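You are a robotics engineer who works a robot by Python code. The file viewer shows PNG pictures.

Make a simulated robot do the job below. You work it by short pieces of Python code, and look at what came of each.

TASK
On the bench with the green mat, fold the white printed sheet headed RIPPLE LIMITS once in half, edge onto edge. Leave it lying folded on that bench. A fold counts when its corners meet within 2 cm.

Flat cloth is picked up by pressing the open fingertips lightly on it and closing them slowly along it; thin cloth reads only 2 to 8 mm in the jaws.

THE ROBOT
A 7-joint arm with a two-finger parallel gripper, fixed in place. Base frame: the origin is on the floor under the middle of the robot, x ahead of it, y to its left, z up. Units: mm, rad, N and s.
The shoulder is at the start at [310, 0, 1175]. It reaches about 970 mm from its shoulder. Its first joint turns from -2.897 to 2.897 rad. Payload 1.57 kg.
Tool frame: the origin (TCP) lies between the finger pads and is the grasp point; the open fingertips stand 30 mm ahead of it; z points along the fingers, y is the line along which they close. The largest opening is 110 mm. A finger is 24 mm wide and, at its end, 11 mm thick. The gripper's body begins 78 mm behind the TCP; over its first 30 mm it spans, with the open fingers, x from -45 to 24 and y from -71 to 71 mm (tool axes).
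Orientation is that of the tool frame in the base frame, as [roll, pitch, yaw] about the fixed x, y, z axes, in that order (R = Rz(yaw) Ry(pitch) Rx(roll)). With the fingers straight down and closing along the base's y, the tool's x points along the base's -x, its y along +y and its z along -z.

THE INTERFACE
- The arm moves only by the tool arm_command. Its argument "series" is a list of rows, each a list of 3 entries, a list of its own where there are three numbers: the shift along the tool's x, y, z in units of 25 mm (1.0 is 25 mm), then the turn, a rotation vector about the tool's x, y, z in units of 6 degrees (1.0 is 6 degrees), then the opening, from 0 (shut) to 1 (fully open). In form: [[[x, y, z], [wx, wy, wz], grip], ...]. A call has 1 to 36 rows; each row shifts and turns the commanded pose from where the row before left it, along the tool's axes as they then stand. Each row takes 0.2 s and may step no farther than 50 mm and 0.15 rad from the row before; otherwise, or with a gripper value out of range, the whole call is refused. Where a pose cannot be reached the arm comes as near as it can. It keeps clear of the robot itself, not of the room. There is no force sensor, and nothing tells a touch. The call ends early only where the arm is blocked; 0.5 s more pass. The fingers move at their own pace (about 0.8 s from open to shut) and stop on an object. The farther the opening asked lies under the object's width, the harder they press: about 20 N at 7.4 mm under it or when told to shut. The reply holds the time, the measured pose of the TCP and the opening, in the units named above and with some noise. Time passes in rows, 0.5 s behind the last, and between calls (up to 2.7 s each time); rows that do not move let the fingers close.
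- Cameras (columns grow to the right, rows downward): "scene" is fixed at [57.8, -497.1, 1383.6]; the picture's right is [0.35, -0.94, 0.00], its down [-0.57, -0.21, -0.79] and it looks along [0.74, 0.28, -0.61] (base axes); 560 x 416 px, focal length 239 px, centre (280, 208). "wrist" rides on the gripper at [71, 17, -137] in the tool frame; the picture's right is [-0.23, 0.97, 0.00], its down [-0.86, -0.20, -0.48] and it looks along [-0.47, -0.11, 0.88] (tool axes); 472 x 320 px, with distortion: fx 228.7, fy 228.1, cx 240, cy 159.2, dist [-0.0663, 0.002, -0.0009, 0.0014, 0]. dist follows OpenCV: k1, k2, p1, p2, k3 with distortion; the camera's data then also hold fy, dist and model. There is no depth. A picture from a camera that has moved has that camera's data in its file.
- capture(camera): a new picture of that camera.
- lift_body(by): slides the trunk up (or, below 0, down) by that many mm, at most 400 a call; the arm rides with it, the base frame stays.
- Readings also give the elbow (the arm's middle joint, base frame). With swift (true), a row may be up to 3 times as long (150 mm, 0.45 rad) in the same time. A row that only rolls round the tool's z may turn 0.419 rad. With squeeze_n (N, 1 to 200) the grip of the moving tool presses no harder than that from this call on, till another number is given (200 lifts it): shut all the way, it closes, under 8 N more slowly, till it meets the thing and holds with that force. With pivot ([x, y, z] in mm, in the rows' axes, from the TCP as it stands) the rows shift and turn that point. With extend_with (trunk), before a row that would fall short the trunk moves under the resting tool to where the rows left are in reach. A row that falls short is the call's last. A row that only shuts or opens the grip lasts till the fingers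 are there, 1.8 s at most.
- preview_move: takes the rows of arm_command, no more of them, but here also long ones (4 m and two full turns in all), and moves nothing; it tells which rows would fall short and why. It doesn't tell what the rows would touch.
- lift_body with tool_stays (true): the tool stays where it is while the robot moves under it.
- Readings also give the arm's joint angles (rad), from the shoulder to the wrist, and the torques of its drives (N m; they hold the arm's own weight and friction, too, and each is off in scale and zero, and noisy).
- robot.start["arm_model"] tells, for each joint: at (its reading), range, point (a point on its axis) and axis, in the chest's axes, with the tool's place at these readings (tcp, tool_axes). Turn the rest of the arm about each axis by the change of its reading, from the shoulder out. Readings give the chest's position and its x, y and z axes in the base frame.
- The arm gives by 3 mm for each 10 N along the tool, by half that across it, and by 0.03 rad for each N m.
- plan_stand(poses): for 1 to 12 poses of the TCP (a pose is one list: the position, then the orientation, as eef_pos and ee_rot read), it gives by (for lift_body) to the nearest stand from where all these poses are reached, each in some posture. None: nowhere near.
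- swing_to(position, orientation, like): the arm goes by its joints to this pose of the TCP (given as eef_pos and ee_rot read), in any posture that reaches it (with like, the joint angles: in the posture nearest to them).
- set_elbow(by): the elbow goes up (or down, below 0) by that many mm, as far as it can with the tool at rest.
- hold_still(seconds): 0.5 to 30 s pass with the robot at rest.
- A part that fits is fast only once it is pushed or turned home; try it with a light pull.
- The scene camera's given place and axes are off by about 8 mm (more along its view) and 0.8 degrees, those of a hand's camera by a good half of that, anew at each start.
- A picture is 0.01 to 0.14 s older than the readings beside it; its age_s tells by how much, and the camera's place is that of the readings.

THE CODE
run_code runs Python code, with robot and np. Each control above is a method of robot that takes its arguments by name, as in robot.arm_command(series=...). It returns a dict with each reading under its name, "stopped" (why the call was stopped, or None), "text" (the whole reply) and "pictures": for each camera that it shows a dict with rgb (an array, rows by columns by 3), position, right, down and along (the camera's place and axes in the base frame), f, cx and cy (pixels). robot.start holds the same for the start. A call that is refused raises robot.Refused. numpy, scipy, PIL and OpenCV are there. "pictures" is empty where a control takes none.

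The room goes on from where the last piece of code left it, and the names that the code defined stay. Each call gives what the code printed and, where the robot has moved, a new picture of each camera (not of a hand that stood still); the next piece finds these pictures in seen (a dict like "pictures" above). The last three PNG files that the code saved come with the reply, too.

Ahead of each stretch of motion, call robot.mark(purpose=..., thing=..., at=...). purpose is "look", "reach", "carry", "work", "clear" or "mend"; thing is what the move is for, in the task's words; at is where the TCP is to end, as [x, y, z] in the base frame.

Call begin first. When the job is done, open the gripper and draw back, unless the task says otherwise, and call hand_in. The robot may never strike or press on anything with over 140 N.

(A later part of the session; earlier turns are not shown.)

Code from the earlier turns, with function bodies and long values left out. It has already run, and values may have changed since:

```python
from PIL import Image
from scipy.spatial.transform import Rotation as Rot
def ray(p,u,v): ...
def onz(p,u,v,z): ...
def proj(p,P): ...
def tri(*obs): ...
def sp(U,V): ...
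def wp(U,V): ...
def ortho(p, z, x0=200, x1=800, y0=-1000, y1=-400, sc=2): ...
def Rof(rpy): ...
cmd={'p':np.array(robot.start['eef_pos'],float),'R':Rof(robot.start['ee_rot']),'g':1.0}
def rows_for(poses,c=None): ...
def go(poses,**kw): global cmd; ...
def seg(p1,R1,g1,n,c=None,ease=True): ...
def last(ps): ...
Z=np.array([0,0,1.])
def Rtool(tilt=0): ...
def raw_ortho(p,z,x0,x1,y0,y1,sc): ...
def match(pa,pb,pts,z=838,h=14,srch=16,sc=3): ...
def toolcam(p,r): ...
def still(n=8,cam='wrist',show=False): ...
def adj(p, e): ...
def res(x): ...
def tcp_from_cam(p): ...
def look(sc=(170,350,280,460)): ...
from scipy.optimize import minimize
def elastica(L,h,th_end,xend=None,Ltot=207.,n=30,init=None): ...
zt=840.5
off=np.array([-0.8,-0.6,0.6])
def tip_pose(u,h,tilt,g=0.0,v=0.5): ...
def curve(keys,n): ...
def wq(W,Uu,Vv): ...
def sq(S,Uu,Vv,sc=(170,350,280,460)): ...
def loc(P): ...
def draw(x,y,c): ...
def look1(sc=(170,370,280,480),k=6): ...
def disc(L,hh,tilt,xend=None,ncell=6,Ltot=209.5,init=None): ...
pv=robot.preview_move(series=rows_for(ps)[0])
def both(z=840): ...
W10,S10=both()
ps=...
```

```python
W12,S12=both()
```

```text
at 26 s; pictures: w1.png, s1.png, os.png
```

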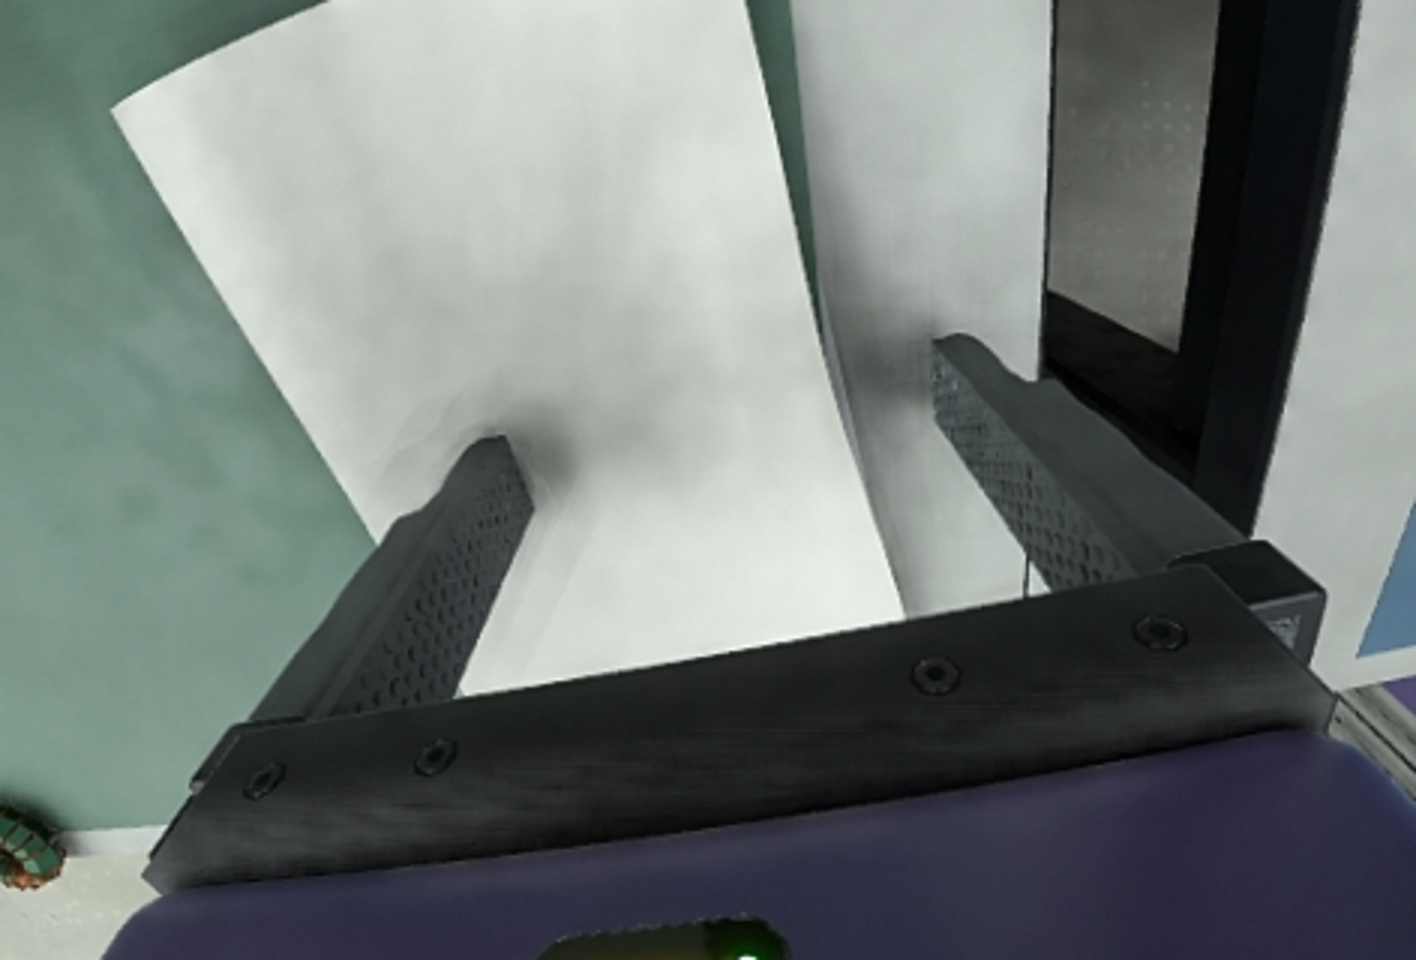

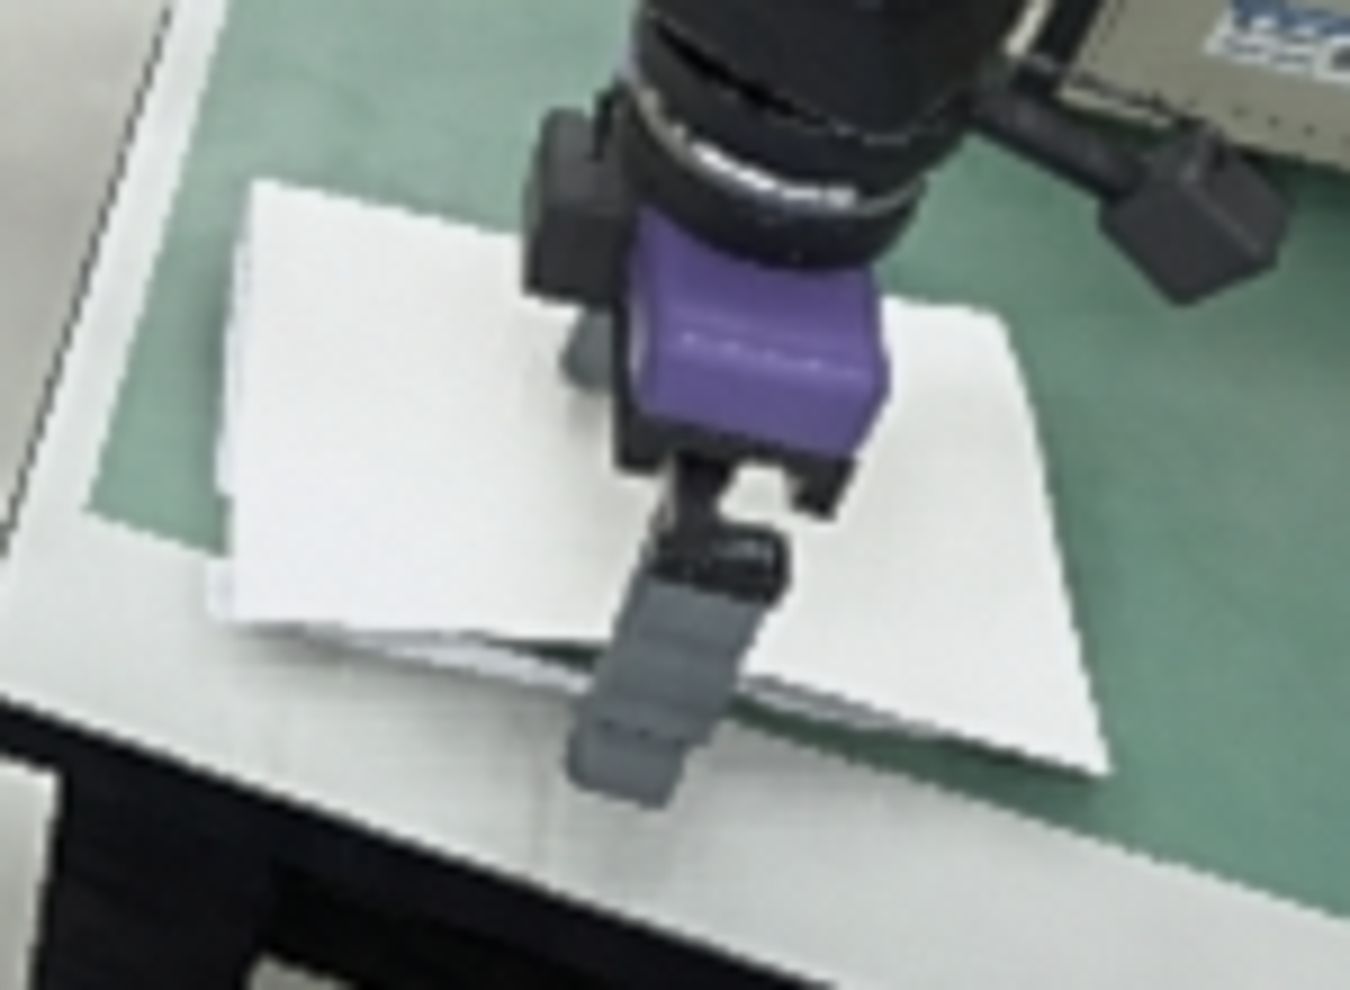

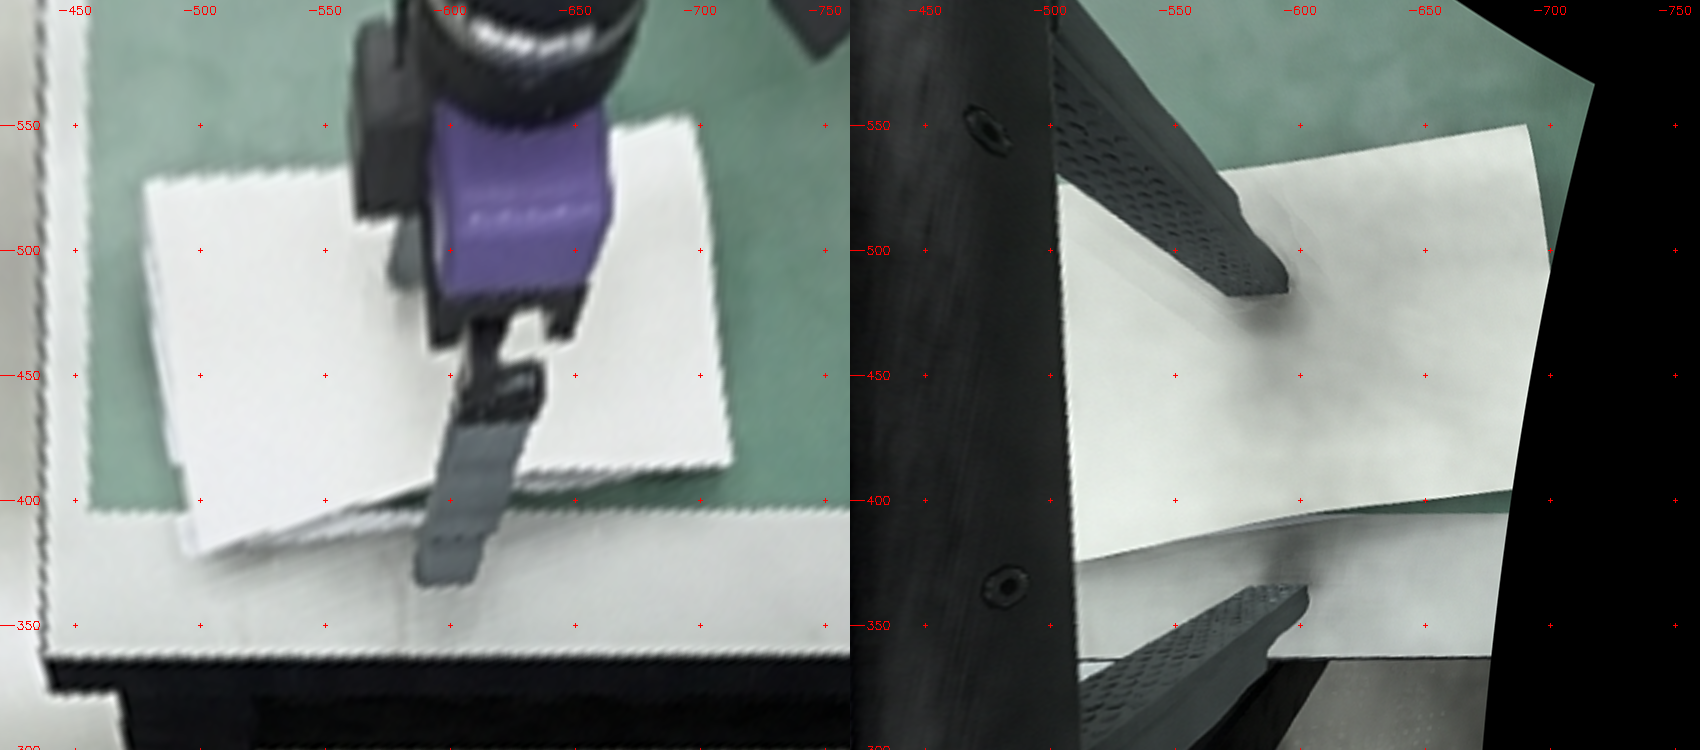

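```python
def s9(S,Uu,Vv): return (S,305+(Uu+.5)/9-.5,245+(Vv+.5)/9-.5)
print('fold right end before',tri(wq(W10,286,40),s9(S10,990,380)))
print('fold right end now',tri(wq(W12,110,108),s9(S12,1002,316)))
def edge_height(W,wpts,S,spts):
    # height at which a scene-ray meets the wrist picture's polyline
    wp_=np.array([wq(W,*q)[1:] for q in wpts]);out=[]
    for q in spts:
        best=None
        for z in np.arange(835,900,0.5):
            P=onz(*s9(S,*q),z);uv=proj(W,P)[0]
            d=min(np.linalg.norm(a+np.clip((uv-a)@(b-a)/((b-a)@(b-a)),0,1)*(b-a)-uv) for a,b in zip(wp_[:-1],wp_[1:]))
            if best is None or d<best[0]:best=(d,P)
        print(q,best[1].round(1),round(best[0],2))
print('top edge');edge_height(W12,[(745,0),(775,135),(800,250),(822,345),(860,480),(905,617)],S12,[(400,628),(500,634),(600,642),(760,675),(900,715),(1000,742)])
print('fold');edge_height(W12,[(110,108),(250,345),(378,545),(465,693)],S12,[(400,208),(500,232),(900,298)])
print('side');edge_height(W12,[(110,108),(200,58),(330,0)],S12,[(1020,370),(1035,430),(1045,470)])
Image.fromarray(S12['rgb'][255:325,320:350]).resize((30*16,70*16),Image.BICUBIC).save('a.png')
```

```text
fold right end before (array([ 526.23806509, -691.80459099,  842.06406585]), [0.1, 0.1])
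fold right end now (array([ 526.76549163, -686.01850156,  870.06717072]), [0.7, 0.7])
top edge
(400, 628) [ 382.9 -540.5  854.5] 0.13
(500, 634) [ 388.6 -564.4  857. ] 0.17
(600, 642) [ 393.3 -587.9  860. ] 0.02
(760, 675) [ 399.3 -626.3  858.5] 0.21
(900, 715) [ 403.1 -659.9  854.5] 0.28
(1000, 742) [ 405.4 -683.2  853. ] 0.28
fold
(400, 208) [ 514.4 -522.   860. ] 1.14
(500, 232) [ 516.1 -551.4  859.5] 0.01
(900, 298) [ 526.7 -660.9  865.5] 0.01
side
(1020, 370) [ 506.7 -688.9  872. ] 0.11
(1035, 430) [ 488.9 -691.8  870.5] 0.08
(1045, 470) [ 480.  -694.8  866.5] 1.44
at 26 s; pictures: a.png
```

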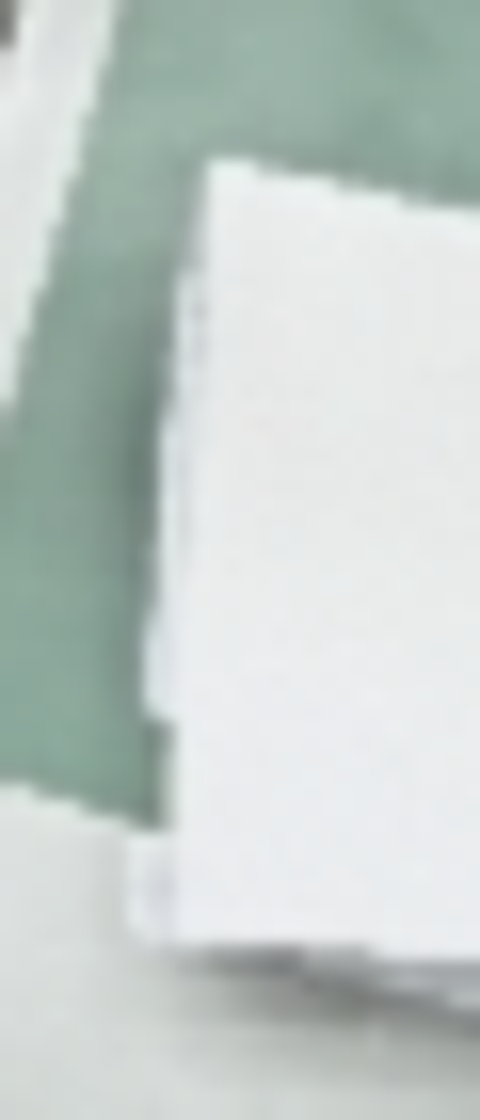

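```python
ps=[tip_pose(u,h,-2,g=1,v=-1) for u,h in [(15,9),(15,13),(15,18),(16,23),(17,28),(18,32)]]
robot.mark(purpose="clear",thing="let go of the RIPPLE LIMITS sheet",at=ps[-1][0].round().tolist())
r=go(ps)
W13,S13=both()
```

```text
clock: 28.0
eef_pos: [428.6, -590.6, 903.0]
ee_rot: [3.106, -0.004, -1.5]
opening: 110.0
joint angles: [0.71, 1.613, 1.677, 1.395, 1.485, 1.449, -0.597]
joint torques: [1.95, 22.0, -9.52, -1.48, -0.08, 0.17, -0.03]
elbow: [574.9, -276.8, 1178.6]
joints allow a turn about the tool's z of: [3.491, -2.443]
trunk travel left (down, up): [-342.0, 268.0]
chest position: [310.1, -0.3, 1165.6]
chest axes: [[1.0, 0.0, -0.0005], [0.0, 1.0, 0.0009], [0.0005, -0.0009, 1.0]]
stopped None cmd [ 429.7 -591.6  903.1] err [-1.1  1.  -0.1] rot err [-0.004   0.0004 -0.0043]
at 28 s; pictures: scene, wrist, w1.png, s1.png, os.png
```

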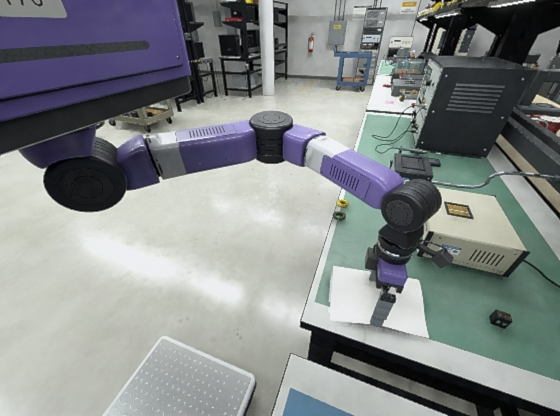

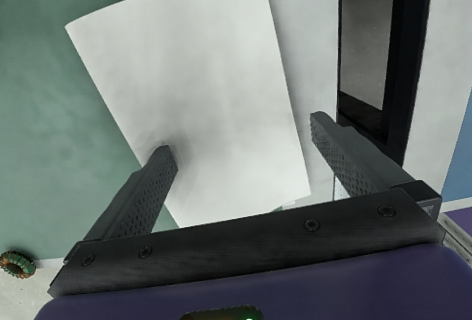

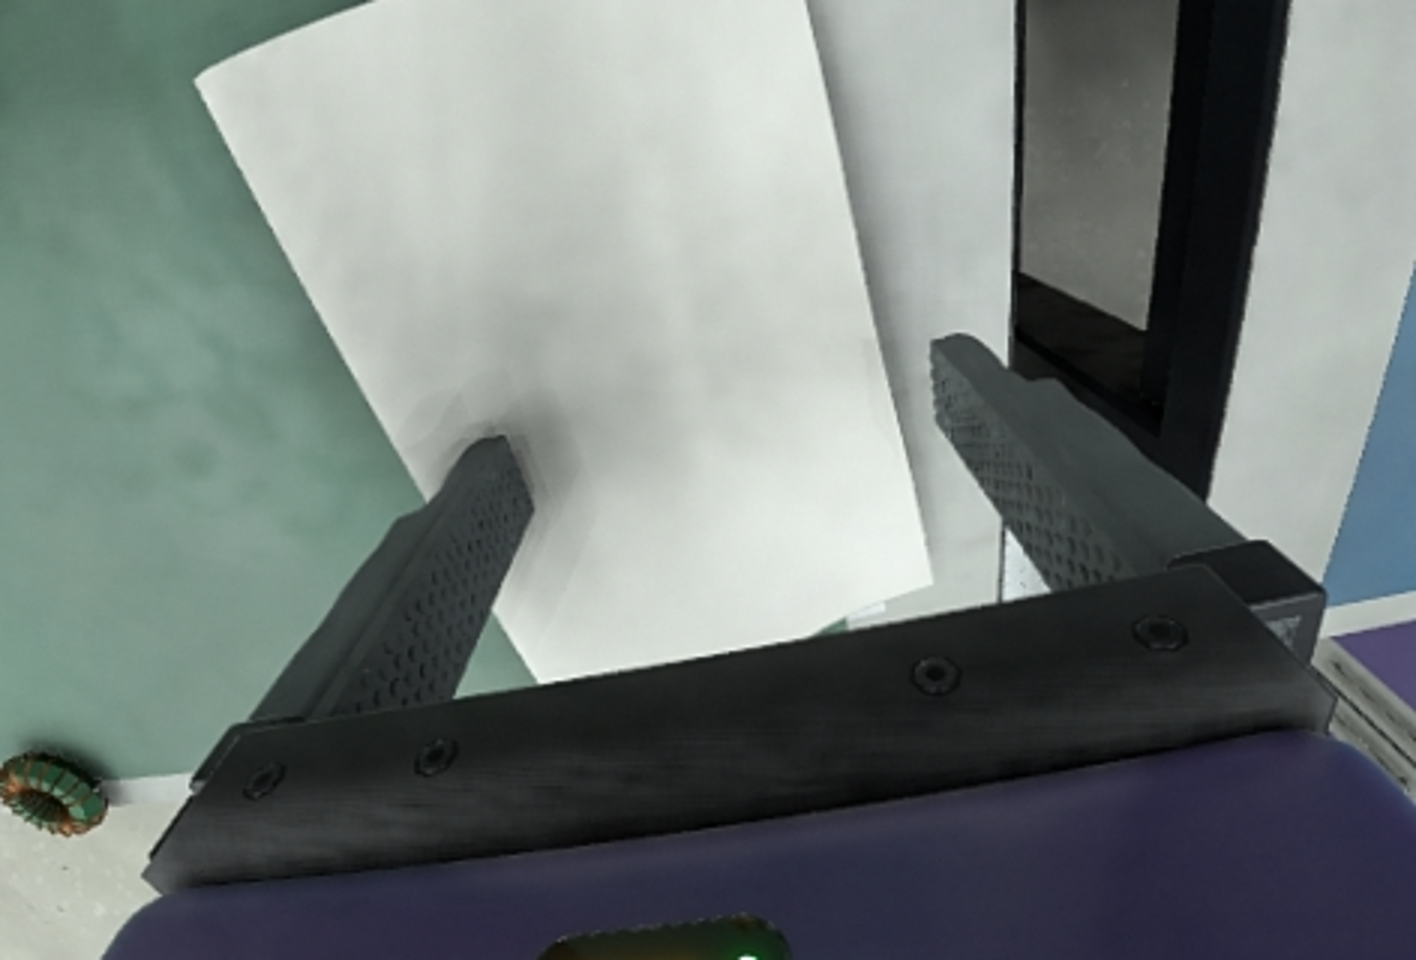

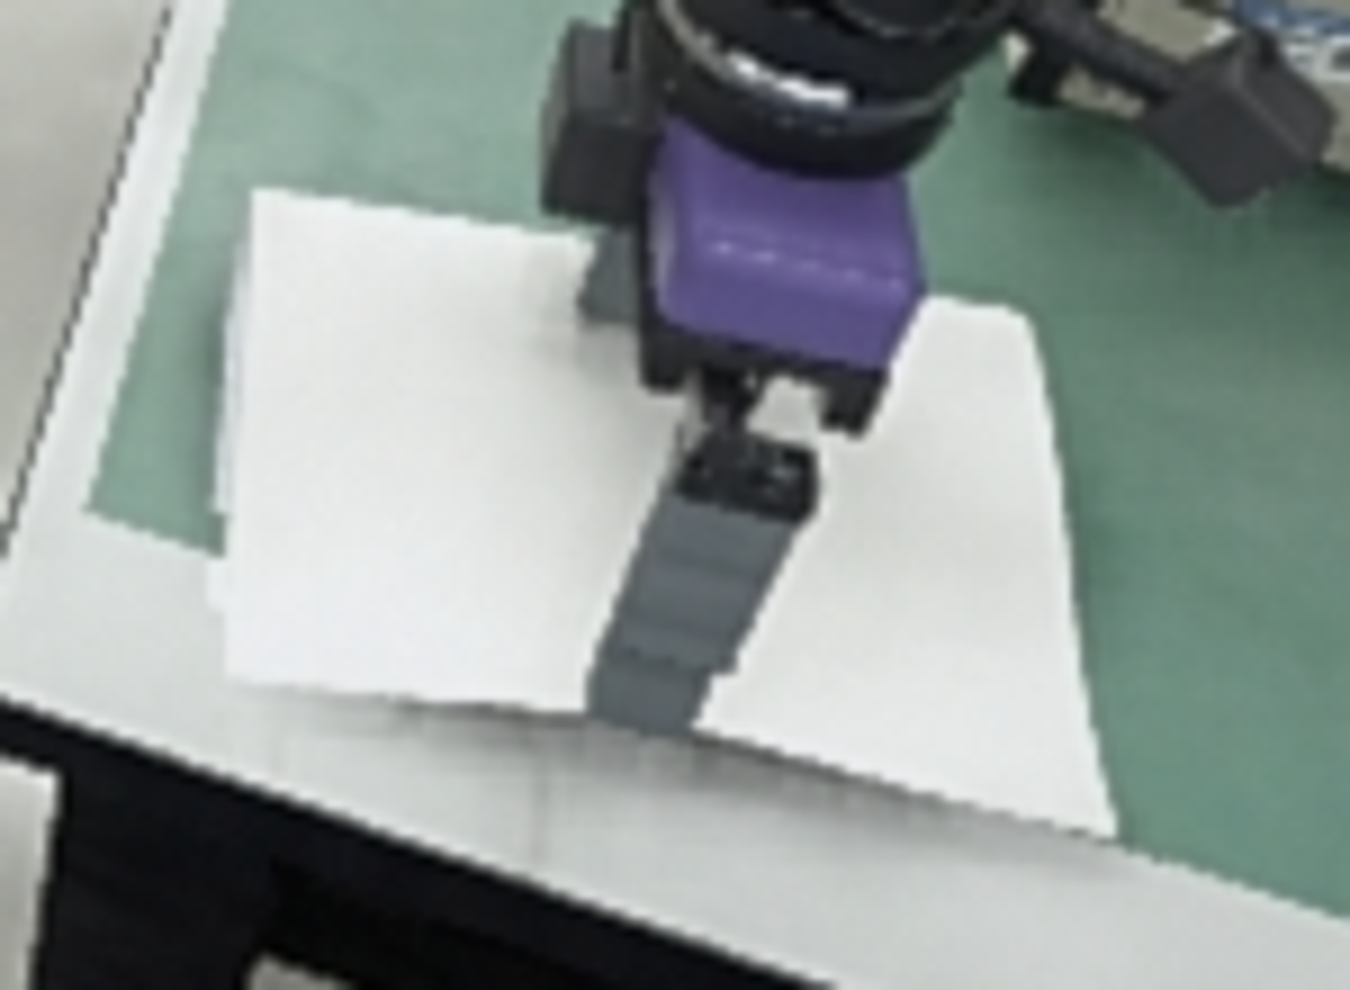

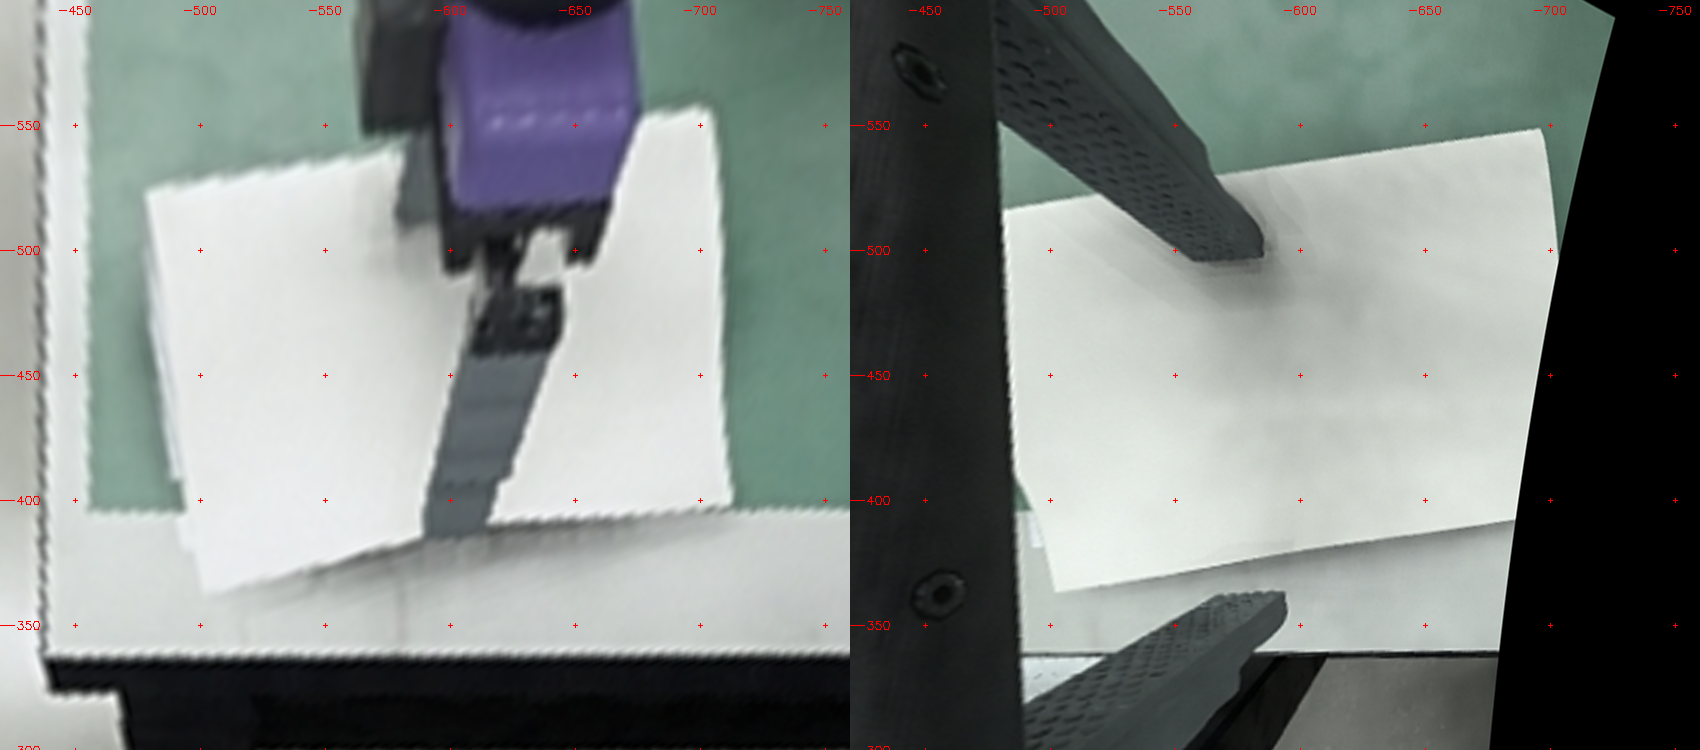

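```python
W14,S14=both()
print('fold right end',tri(wq(W14,194,79),s9(S14,1022,310)))
print('TL',tri(wq(W14,932,583),s9(S14,228,678)))
print('BL',tri(wq(W14,886,610),s9(S14,208,603)))
print('top edge');edge_height(W14,[(806,0),(850,200),(882,365),(932,583)],S14,[(400,700),(560,714),(760,743),(900,778),(1000,803)])
print('fold');edge_height(W14,[(194,79),(300,275),(425,503),(538,683)],S14,[(300,195),(400,209),(500,224),(580,240),(940,294)])
print('side');edge_height(W14,[(194,79),(215,62),(290,28),(370,0)],S14,[(1038,350),(1047,400),(1053,450)])
```

```text
fold right end (array([ 527.99675269, -690.64459916,  872.56392041]), [0.2, 0.2])
TL (array([ 363.19062526, -501.73701633,  839.19636639]), [0.2, 0.2])
BL (array([ 380.85371812, -492.93664964,  840.17813963]), [0.1, 0.1])
top edge
(400, 700) [ 371.3 -544.2  841.5] 0.17
(560, 714) [ 378.5 -582.   847. ] 0.03
(760, 743) [ 385.8 -628.3  851. ] 0.1
(900, 778) [ 390.2 -661.2  848.5] 0.23
(1000, 803) [ 393.1 -684.3  847. ] 0.03
fold
(300, 195) [ 512.7 -492.7  855.5] 3.47
(400, 209) [ 502.3 -521.4  873.5] 0.06
(500, 224) [ 506.9 -549.6  873.5] 0.05
(580, 240) [ 515.7 -573.1  866. ] 0.03
(940, 294) [ 522.1 -668.   876.5] 0.03
side
(1038, 350) [ 513.7 -693.3  874. ] 0.11
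(1047, 400) [ 501.5 -696.2  869. ] 0.04
(1053, 450) [ 489.8 -698.5  863.5] 0.0
at 28 s; pictures: w1.png, s1.png, os.png
```

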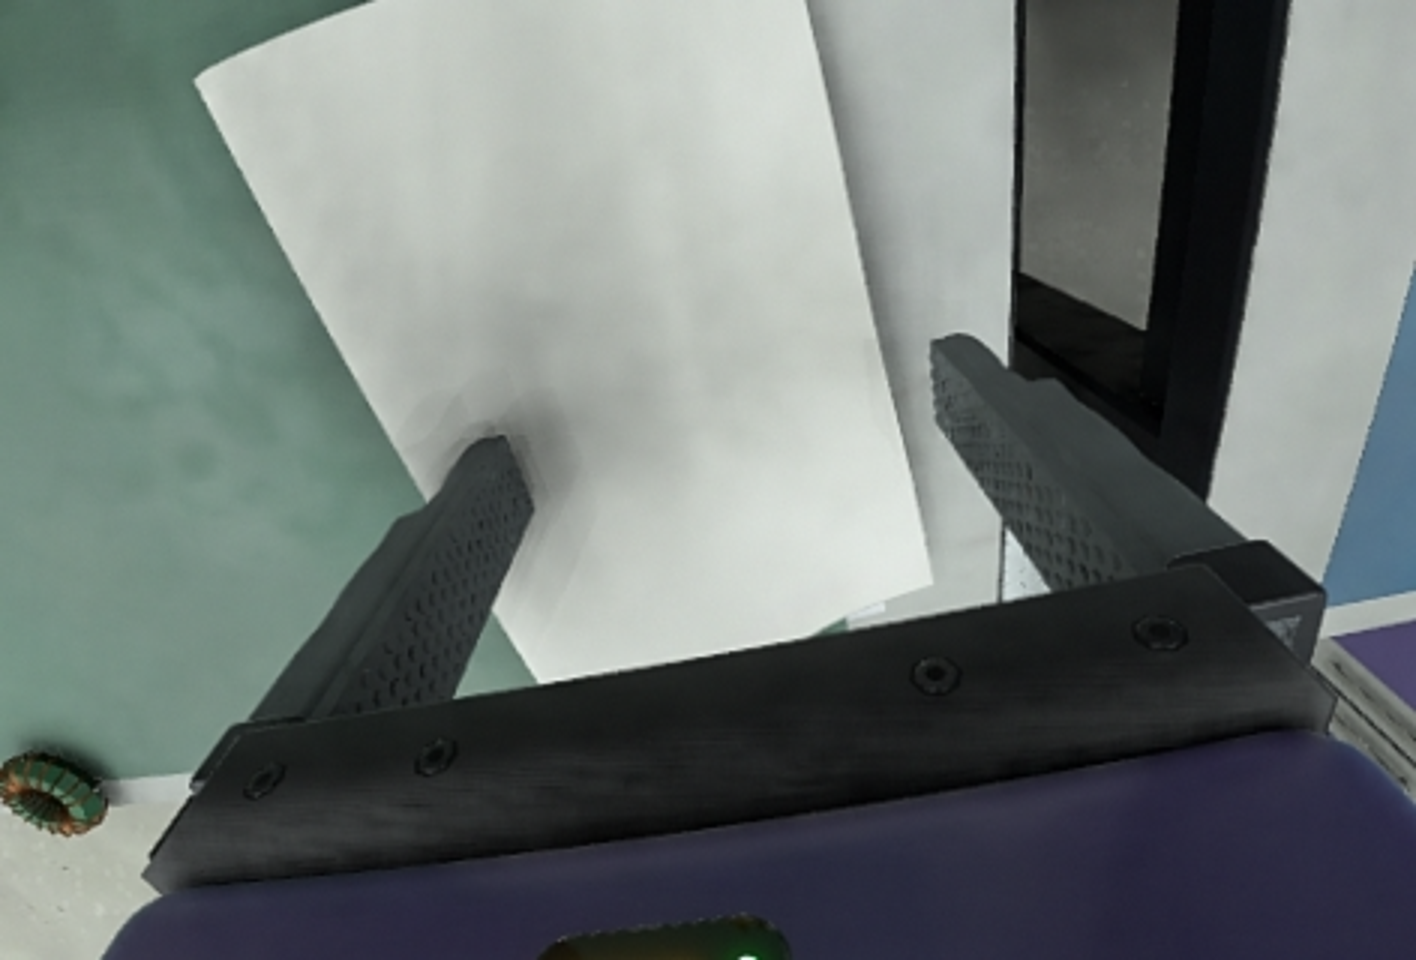

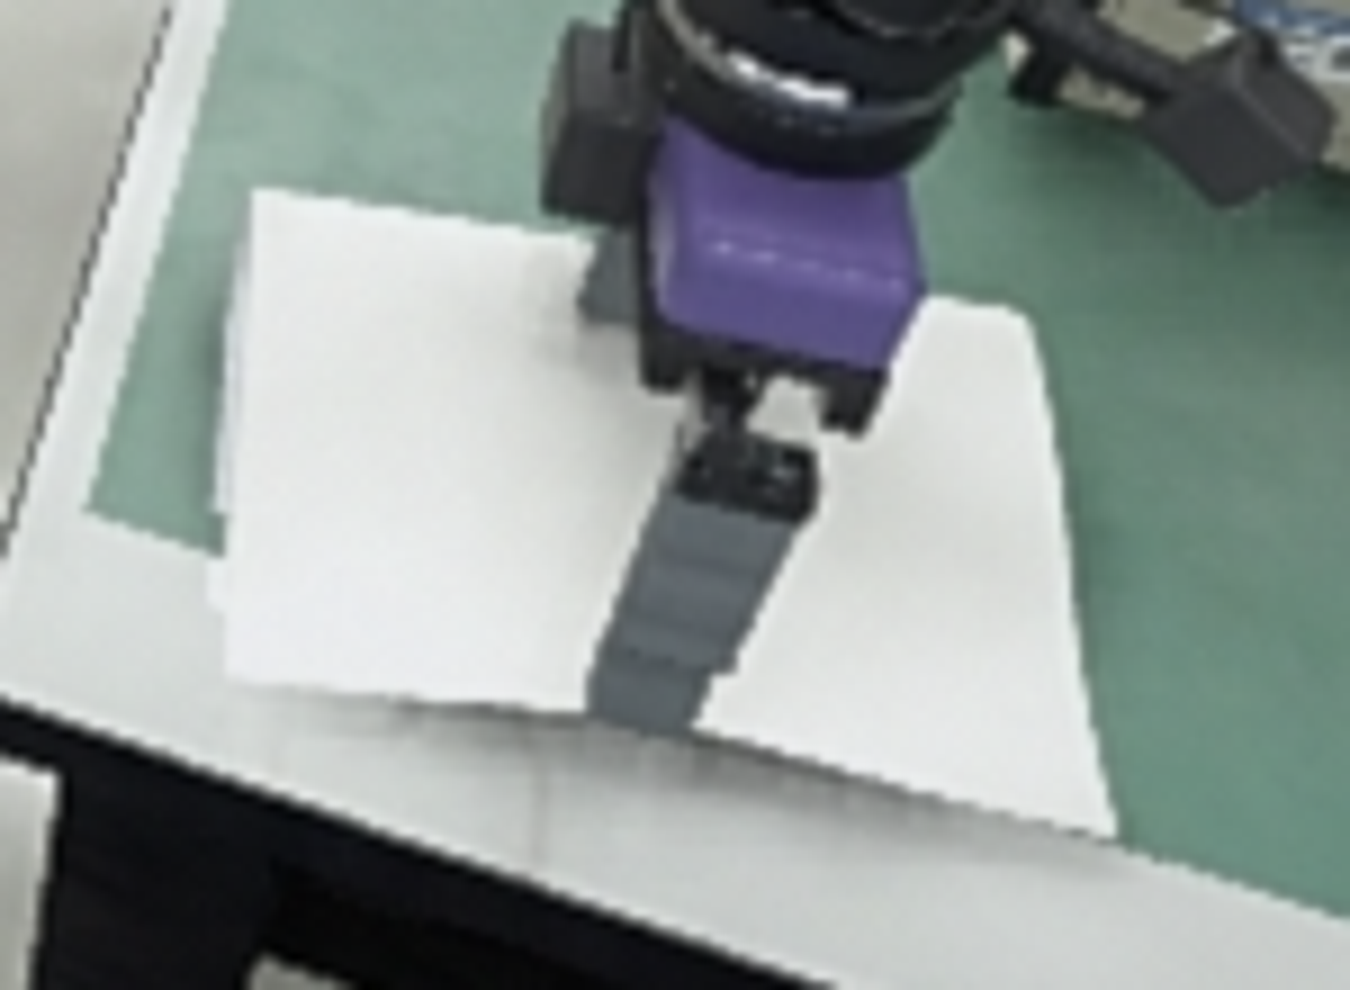

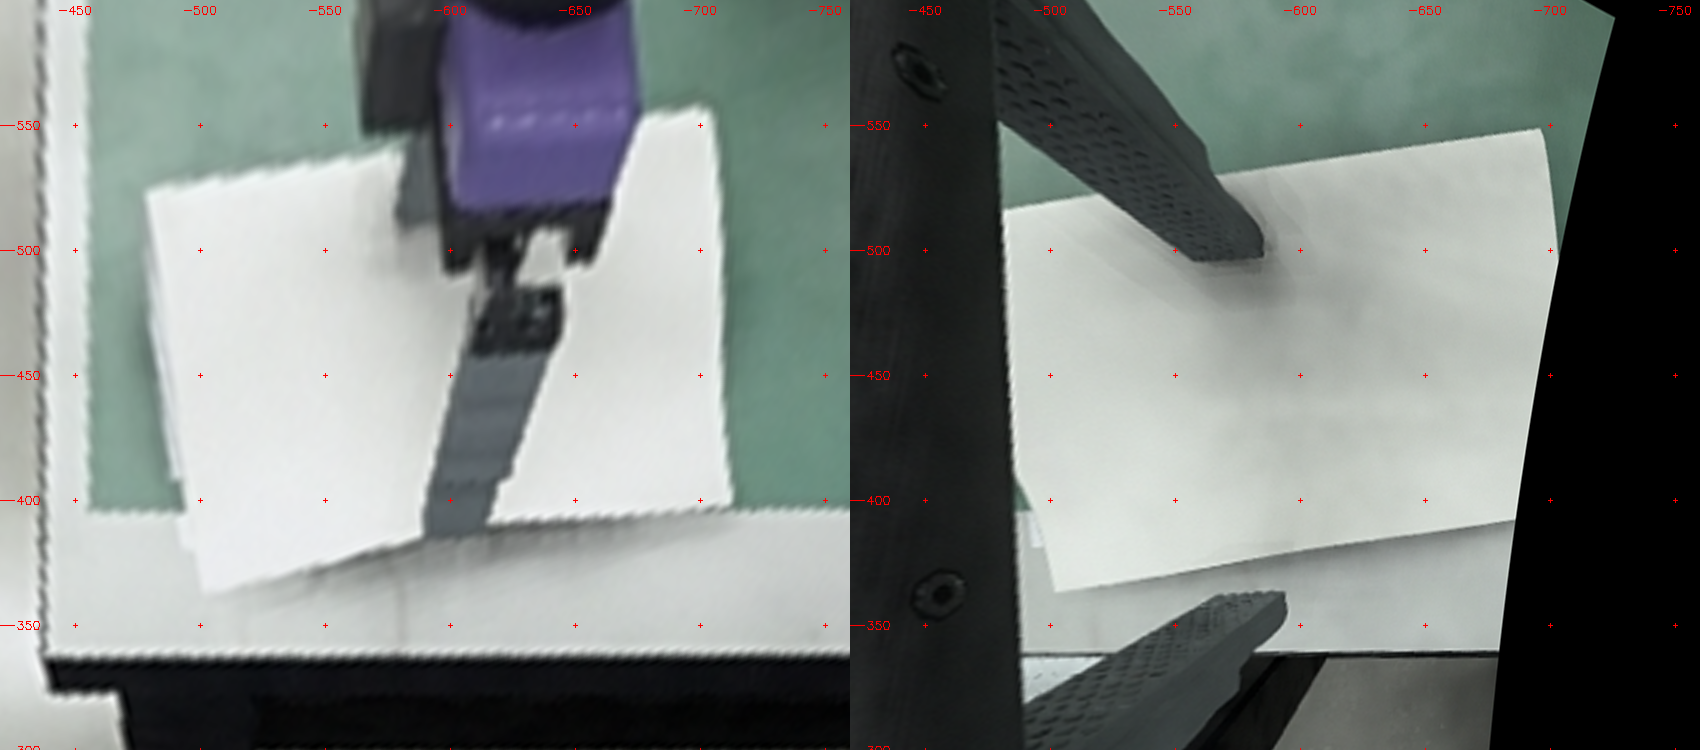

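```python
def build(nu=9,nv=7,flip=False):
    a=279.4/(nu-1);b=215.9/(nv-1)
    X=np.array([[i*a,j*b,0] for i in range(nu) for j in range(nv)]);I=lambda i,j:i*nv+j
    T=[]
    for i in range(nu-1):
        for j in range(nv-1):
            T+=[(I(i,j),I(i+1,j),I(i+1,j+1)),(I(i,j),I(i+1,j+1),I(i,j+1))] if not flip else [(I(i,j),I(i+1,j),I(i,j+1)),(I(i+1,j),I(i+1,j+1),I(i,j+1))]
    E={}
    for t in T:
        for k in range(3):E.setdefault(tuple(sorted((t[k],t[(k+1)%3]))),[]).append(t[(k+2)%3])
    cot=lambda p,q,r:np.dot(X[q]-X[p],X[r]-X[p])/np.linalg.norm(np.cross(X[q]-X[p],X[r]-X[p]))
    K=np.zeros((len(X),len(X)))
    for (p,q),o in E.items():
        if len(o)==2:
            r_,s=o;c01=cot(p,q,r_);c02=cot(p,q,s);c03=cot(q,p,r_);c04=cot(q,p,s)
            c=np.array([c03+c04,c01+c02,-c01-c03,-c02-c04]);idx=[p,q,r_,s]
            K[np.ix_(idx,idx)]+=np.outer(c,c)/(a*b)
    ed=np.array(list(E));return X,K,ed,np.linalg.norm(X[ed[:,0]]-X[ed[:,1]],axis=1),a,b,nu,nv
def relax(M,L,P0,caps=(),ks=30):
    X,K,ed,l0,a,b,nu,nv=M;n=len(X);wt=279.4*215.9/n;D=L**3;kk=ks*D/(a*a)
    floor=np.zeros(n);floor[(nu//2+1)*nv:]=2.5
    def f(v):
        P=v.reshape(n,3);KP=K@P;e=0.5*D*np.sum(P*KP)+wt*P[:,2].sum();g=D*KP;g[:,2]+=wt
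        d=P[ed[:,0]]-P[ed[:,1]];l=np.linalg.norm(d,axis=1);s=l-l0;e+=0.5*kk*np.sum(s*s)
        F=(kk*s/l)[:,None]*d;np.add.at(g,ed[:,0],F);np.add.at(g,ed[:,1],-F)
        return e/wt,g.ravel()/wt
    bd=[[None,None] for _ in range(3*n)]
    for i in range(n):bd[3*i+2][0]=floor[i]
    for i,j,z in caps:bd[3*(i*nv+j)+2][1]=z
    v=P0.ravel().copy()
    for it in range(150):   # small steps, so that no barrier is jumped
        bb=[(max(x-2,lo) if lo is not None else x-2,min(x+2,hi) if hi is not None else x+2) for x,(lo,hi) in zip(v,bd)]
        bb=[(min(lo,hi),hi) for lo,hi in bb]
        o=minimize(f,v,jac=True,bounds=bb,method='L-BFGS-B',options={'maxiter':300})
        dv=np.abs(o.x-v).max();v=o.x
        if dv<0.05:break
    return v.reshape(nu,nv,3)
def shape(M,angs):
    X,K,ed,l0,a,b,nu,nv=M;t=np.radians(angs);x=np.r_[0,np.cumsum(np.cos(t))*a];z=np.r_[0,np.cumsum(np.sin(t))*a]
    P=np.array([[[x[i],j*b,max(z[i],2.5 if i>nu//2 else 0)] for j in range(nv)] for i in range(nu)]);return P
def rep(P):
    m=P.shape[0]//2
    print('   fold z',P[m,:,2].round(),'next z',P[m+1,:,2].round(),'front z',P[-1,:,2].round(),'overshoot',(P[0,[0,-1],0]-P[-1,[0,-1],0]).round())
M=build()
for L in (45,60,80,120):
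    print('L',L)
    Pa=relax(M,L,shape(M,[0,0,0,70,194,194,194,194]),[(5,3,31)]);rep(Pa)
    Pb=relax(M,L,Pa,[(5,3,5)]);rep(Pb)
    Pc=relax(M,L,Pa);rep(Pc)
    Pd=relax(M,L,shape(M,[0,0,0,3,176,181,181,181]));rep(Pd)
```

```text
L 45
   fold z [0. 0. 0. 0. 0. 0. 0.] next z [2. 2. 2. 2. 2. 2. 2.] front z [2. 2. 2. 2. 2. 2. 2.] overshoot [ 2. -2.]
   fold z [0. 0. 0. 0. 0. 0. 0.] next z [2. 2. 2. 2. 2. 2. 2.] front z [2. 2. 2. 2. 2. 2. 2.] overshoot [ 2. -2.]
   fold z [0. 0. 0. 0. 0. 0. 0.] next z [2. 2. 2. 2. 2. 2. 2.] front z [2. 2. 2. 2. 2. 2. 2.] overshoot [ 2. -2.]
   fold z [0. 0. 0. 0. 0. 0. 0.] next z [2. 2. 2. 2. 2. 2. 2.] front z [2. 2. 2. 2. 2. 2. 2.] overshoot [ 2. -2.]
L 60
   fold z [0. 0. 0. 0. 0. 0. 0.] next z [2. 2. 2. 2. 2. 2. 2.] front z [2. 2. 2. 2. 2. 2. 2.] overshoot [ 2. -2.]
   fold z [0. 0. 0. 0. 0. 0. 0.] next z [2. 2. 2. 2. 2. 2. 2.] front z [2. 2. 2. 2. 2. 2. 2.] overshoot [ 2. -2.]
   fold z [0. 0. 0. 0. 0. 0. 0.] next z [2. 2. 2. 2. 2. 2. 2.] front z [2. 2. 2. 2. 2. 2. 2.] overshoot [ 2. -2.]
   fold z [0. 0. 0. 0. 0. 0. 0.] next z [2. 2. 2. 2. 2. 2. 2.] front z [2. 2. 2. 2. 2. 2. 2.] overshoot [ 2. -2.]
L 80
   fold z [46. 38. 29. 20. 15.  8.  1.] next z [47. 43. 37. 31. 33. 33. 30.] front z [ 2.  3.  2.  2.  5.  9. 12.] overshoot [ 32. -27.]
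   fold z [1. 1. 0. 0. 0. 0. 0.] next z [2. 2. 2. 2. 2. 2. 2.] front z [2. 2. 2. 2. 2. 2. 2.] overshoot [ 2. -2.]
   fold z [1. 1. 1. 1. 1. 1. 1.] next z [2. 2. 2. 2. 2. 2. 2.] front z [2. 2. 2. 2. 2. 2. 2.] overshoot [-271. -271.]
   fold z [1. 1. 0. 0. 0. 0. 0.] next z [2. 2. 2. 2. 2. 2. 2.] front z [2. 2. 2. 2. 2. 2. 2.] overshoot [ 2. -2.]
L 120
   fold z [1. 1. 1. 1. 1. 1. 1.] next z [2. 2. 2. 2. 2. 2. 2.] front z [2. 2. 2. 2. 2. 2. 2.] overshoot [-266. -266.]
   fold z [1. 1. 1. 1. 1. 1. 1.] next z [2. 2. 2. 2. 2. 2. 2.] front z [2. 2. 2. 2. 2. 2. 2.] overshoot [-266. -266.]
   fold z [1. 1. 1. 1. 1. 1. 1.] next z [2. 2. 2. 2. 2. 2. 2.] front z [2. 2. 2. 2. 2. 2. 2.] overshoot [-266. -266.]
   fold z [2. 1. 1. 1. 1. 0. 0.] next z [3. 2. 2. 2. 2. 2. 2.] front z [2. 2. 2. 2. 2. 2. 2.] overshoot [ 2. -2.]
at 28 s; pictures: none, as the robot has not moved
```

```python
a2=np.radians(8.4);U2=np.array([np.cos(a2),np.sin(a2),0]);V2=np.array([np.sin(a2),-np.cos(a2),0])
Rc=Rot.from_matrix(np.c_[-U2,np.cross(-Z,-U2),-Z])
n5=np.array([500.8,-584.3,zt])
def cpose(du,h,g=1.0): return (n5+U2*du+Z*(h+30)+off,Rc,g)
tgt=cpose(5,42)
ps=seg(tgt[0],Rc,1.0,12,ease=False)
z0=cmd['p'][2]
for i,q in enumerate(ps): q[0][2]=z0+(tgt[0][2]-z0)*min(1,(i+1)/3)
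pv=robot.preview_move(series=rows_for(ps)[0]);print(pv['text'])
if 'every row is in reach' in pv['text']:
    robot.mark(purpose="work",thing="crease the fold of the RIPPLE LIMITS sheet",at=cpose(29,1)[0].round().tolist())
    r=go(ps)
    W15,S15=both()
```

```text
every row is in reach
clock: 30.8
eef_pos: [504.5, -584.5, 911.6]
ee_rot: [3.14, 0.002, -3.0]
opening: 110.0
joint angles: [0.632, 1.613, 1.656, 1.33, 1.51, 1.496, 1.044]
joint torques: [2.43, 22.62, -9.13, -1.49, 0.0, 0.17, -0.06]
elbow: [596.8, -257.3, 1179.8]
joints allow a turn about the tool's z of: [1.92, -4.014]
trunk travel left (down, up): [-350.0, 260.0]
chest position: [310.1, -0.3, 1165.6]
chest axes: [[1.0, 0.0, -0.0005], [0.0, 1.0, 0.0009], [0.0005, -0.0009, 1.0]]
stopped None cmd [ 504.9 -584.2  913.1] err [-0.4 -0.3 -1.5] rot err [ 0.0019 -0.0018 -0.005 ]
at 31 s; pictures: scene, wrist, w1.png, s1.png, os.png
```

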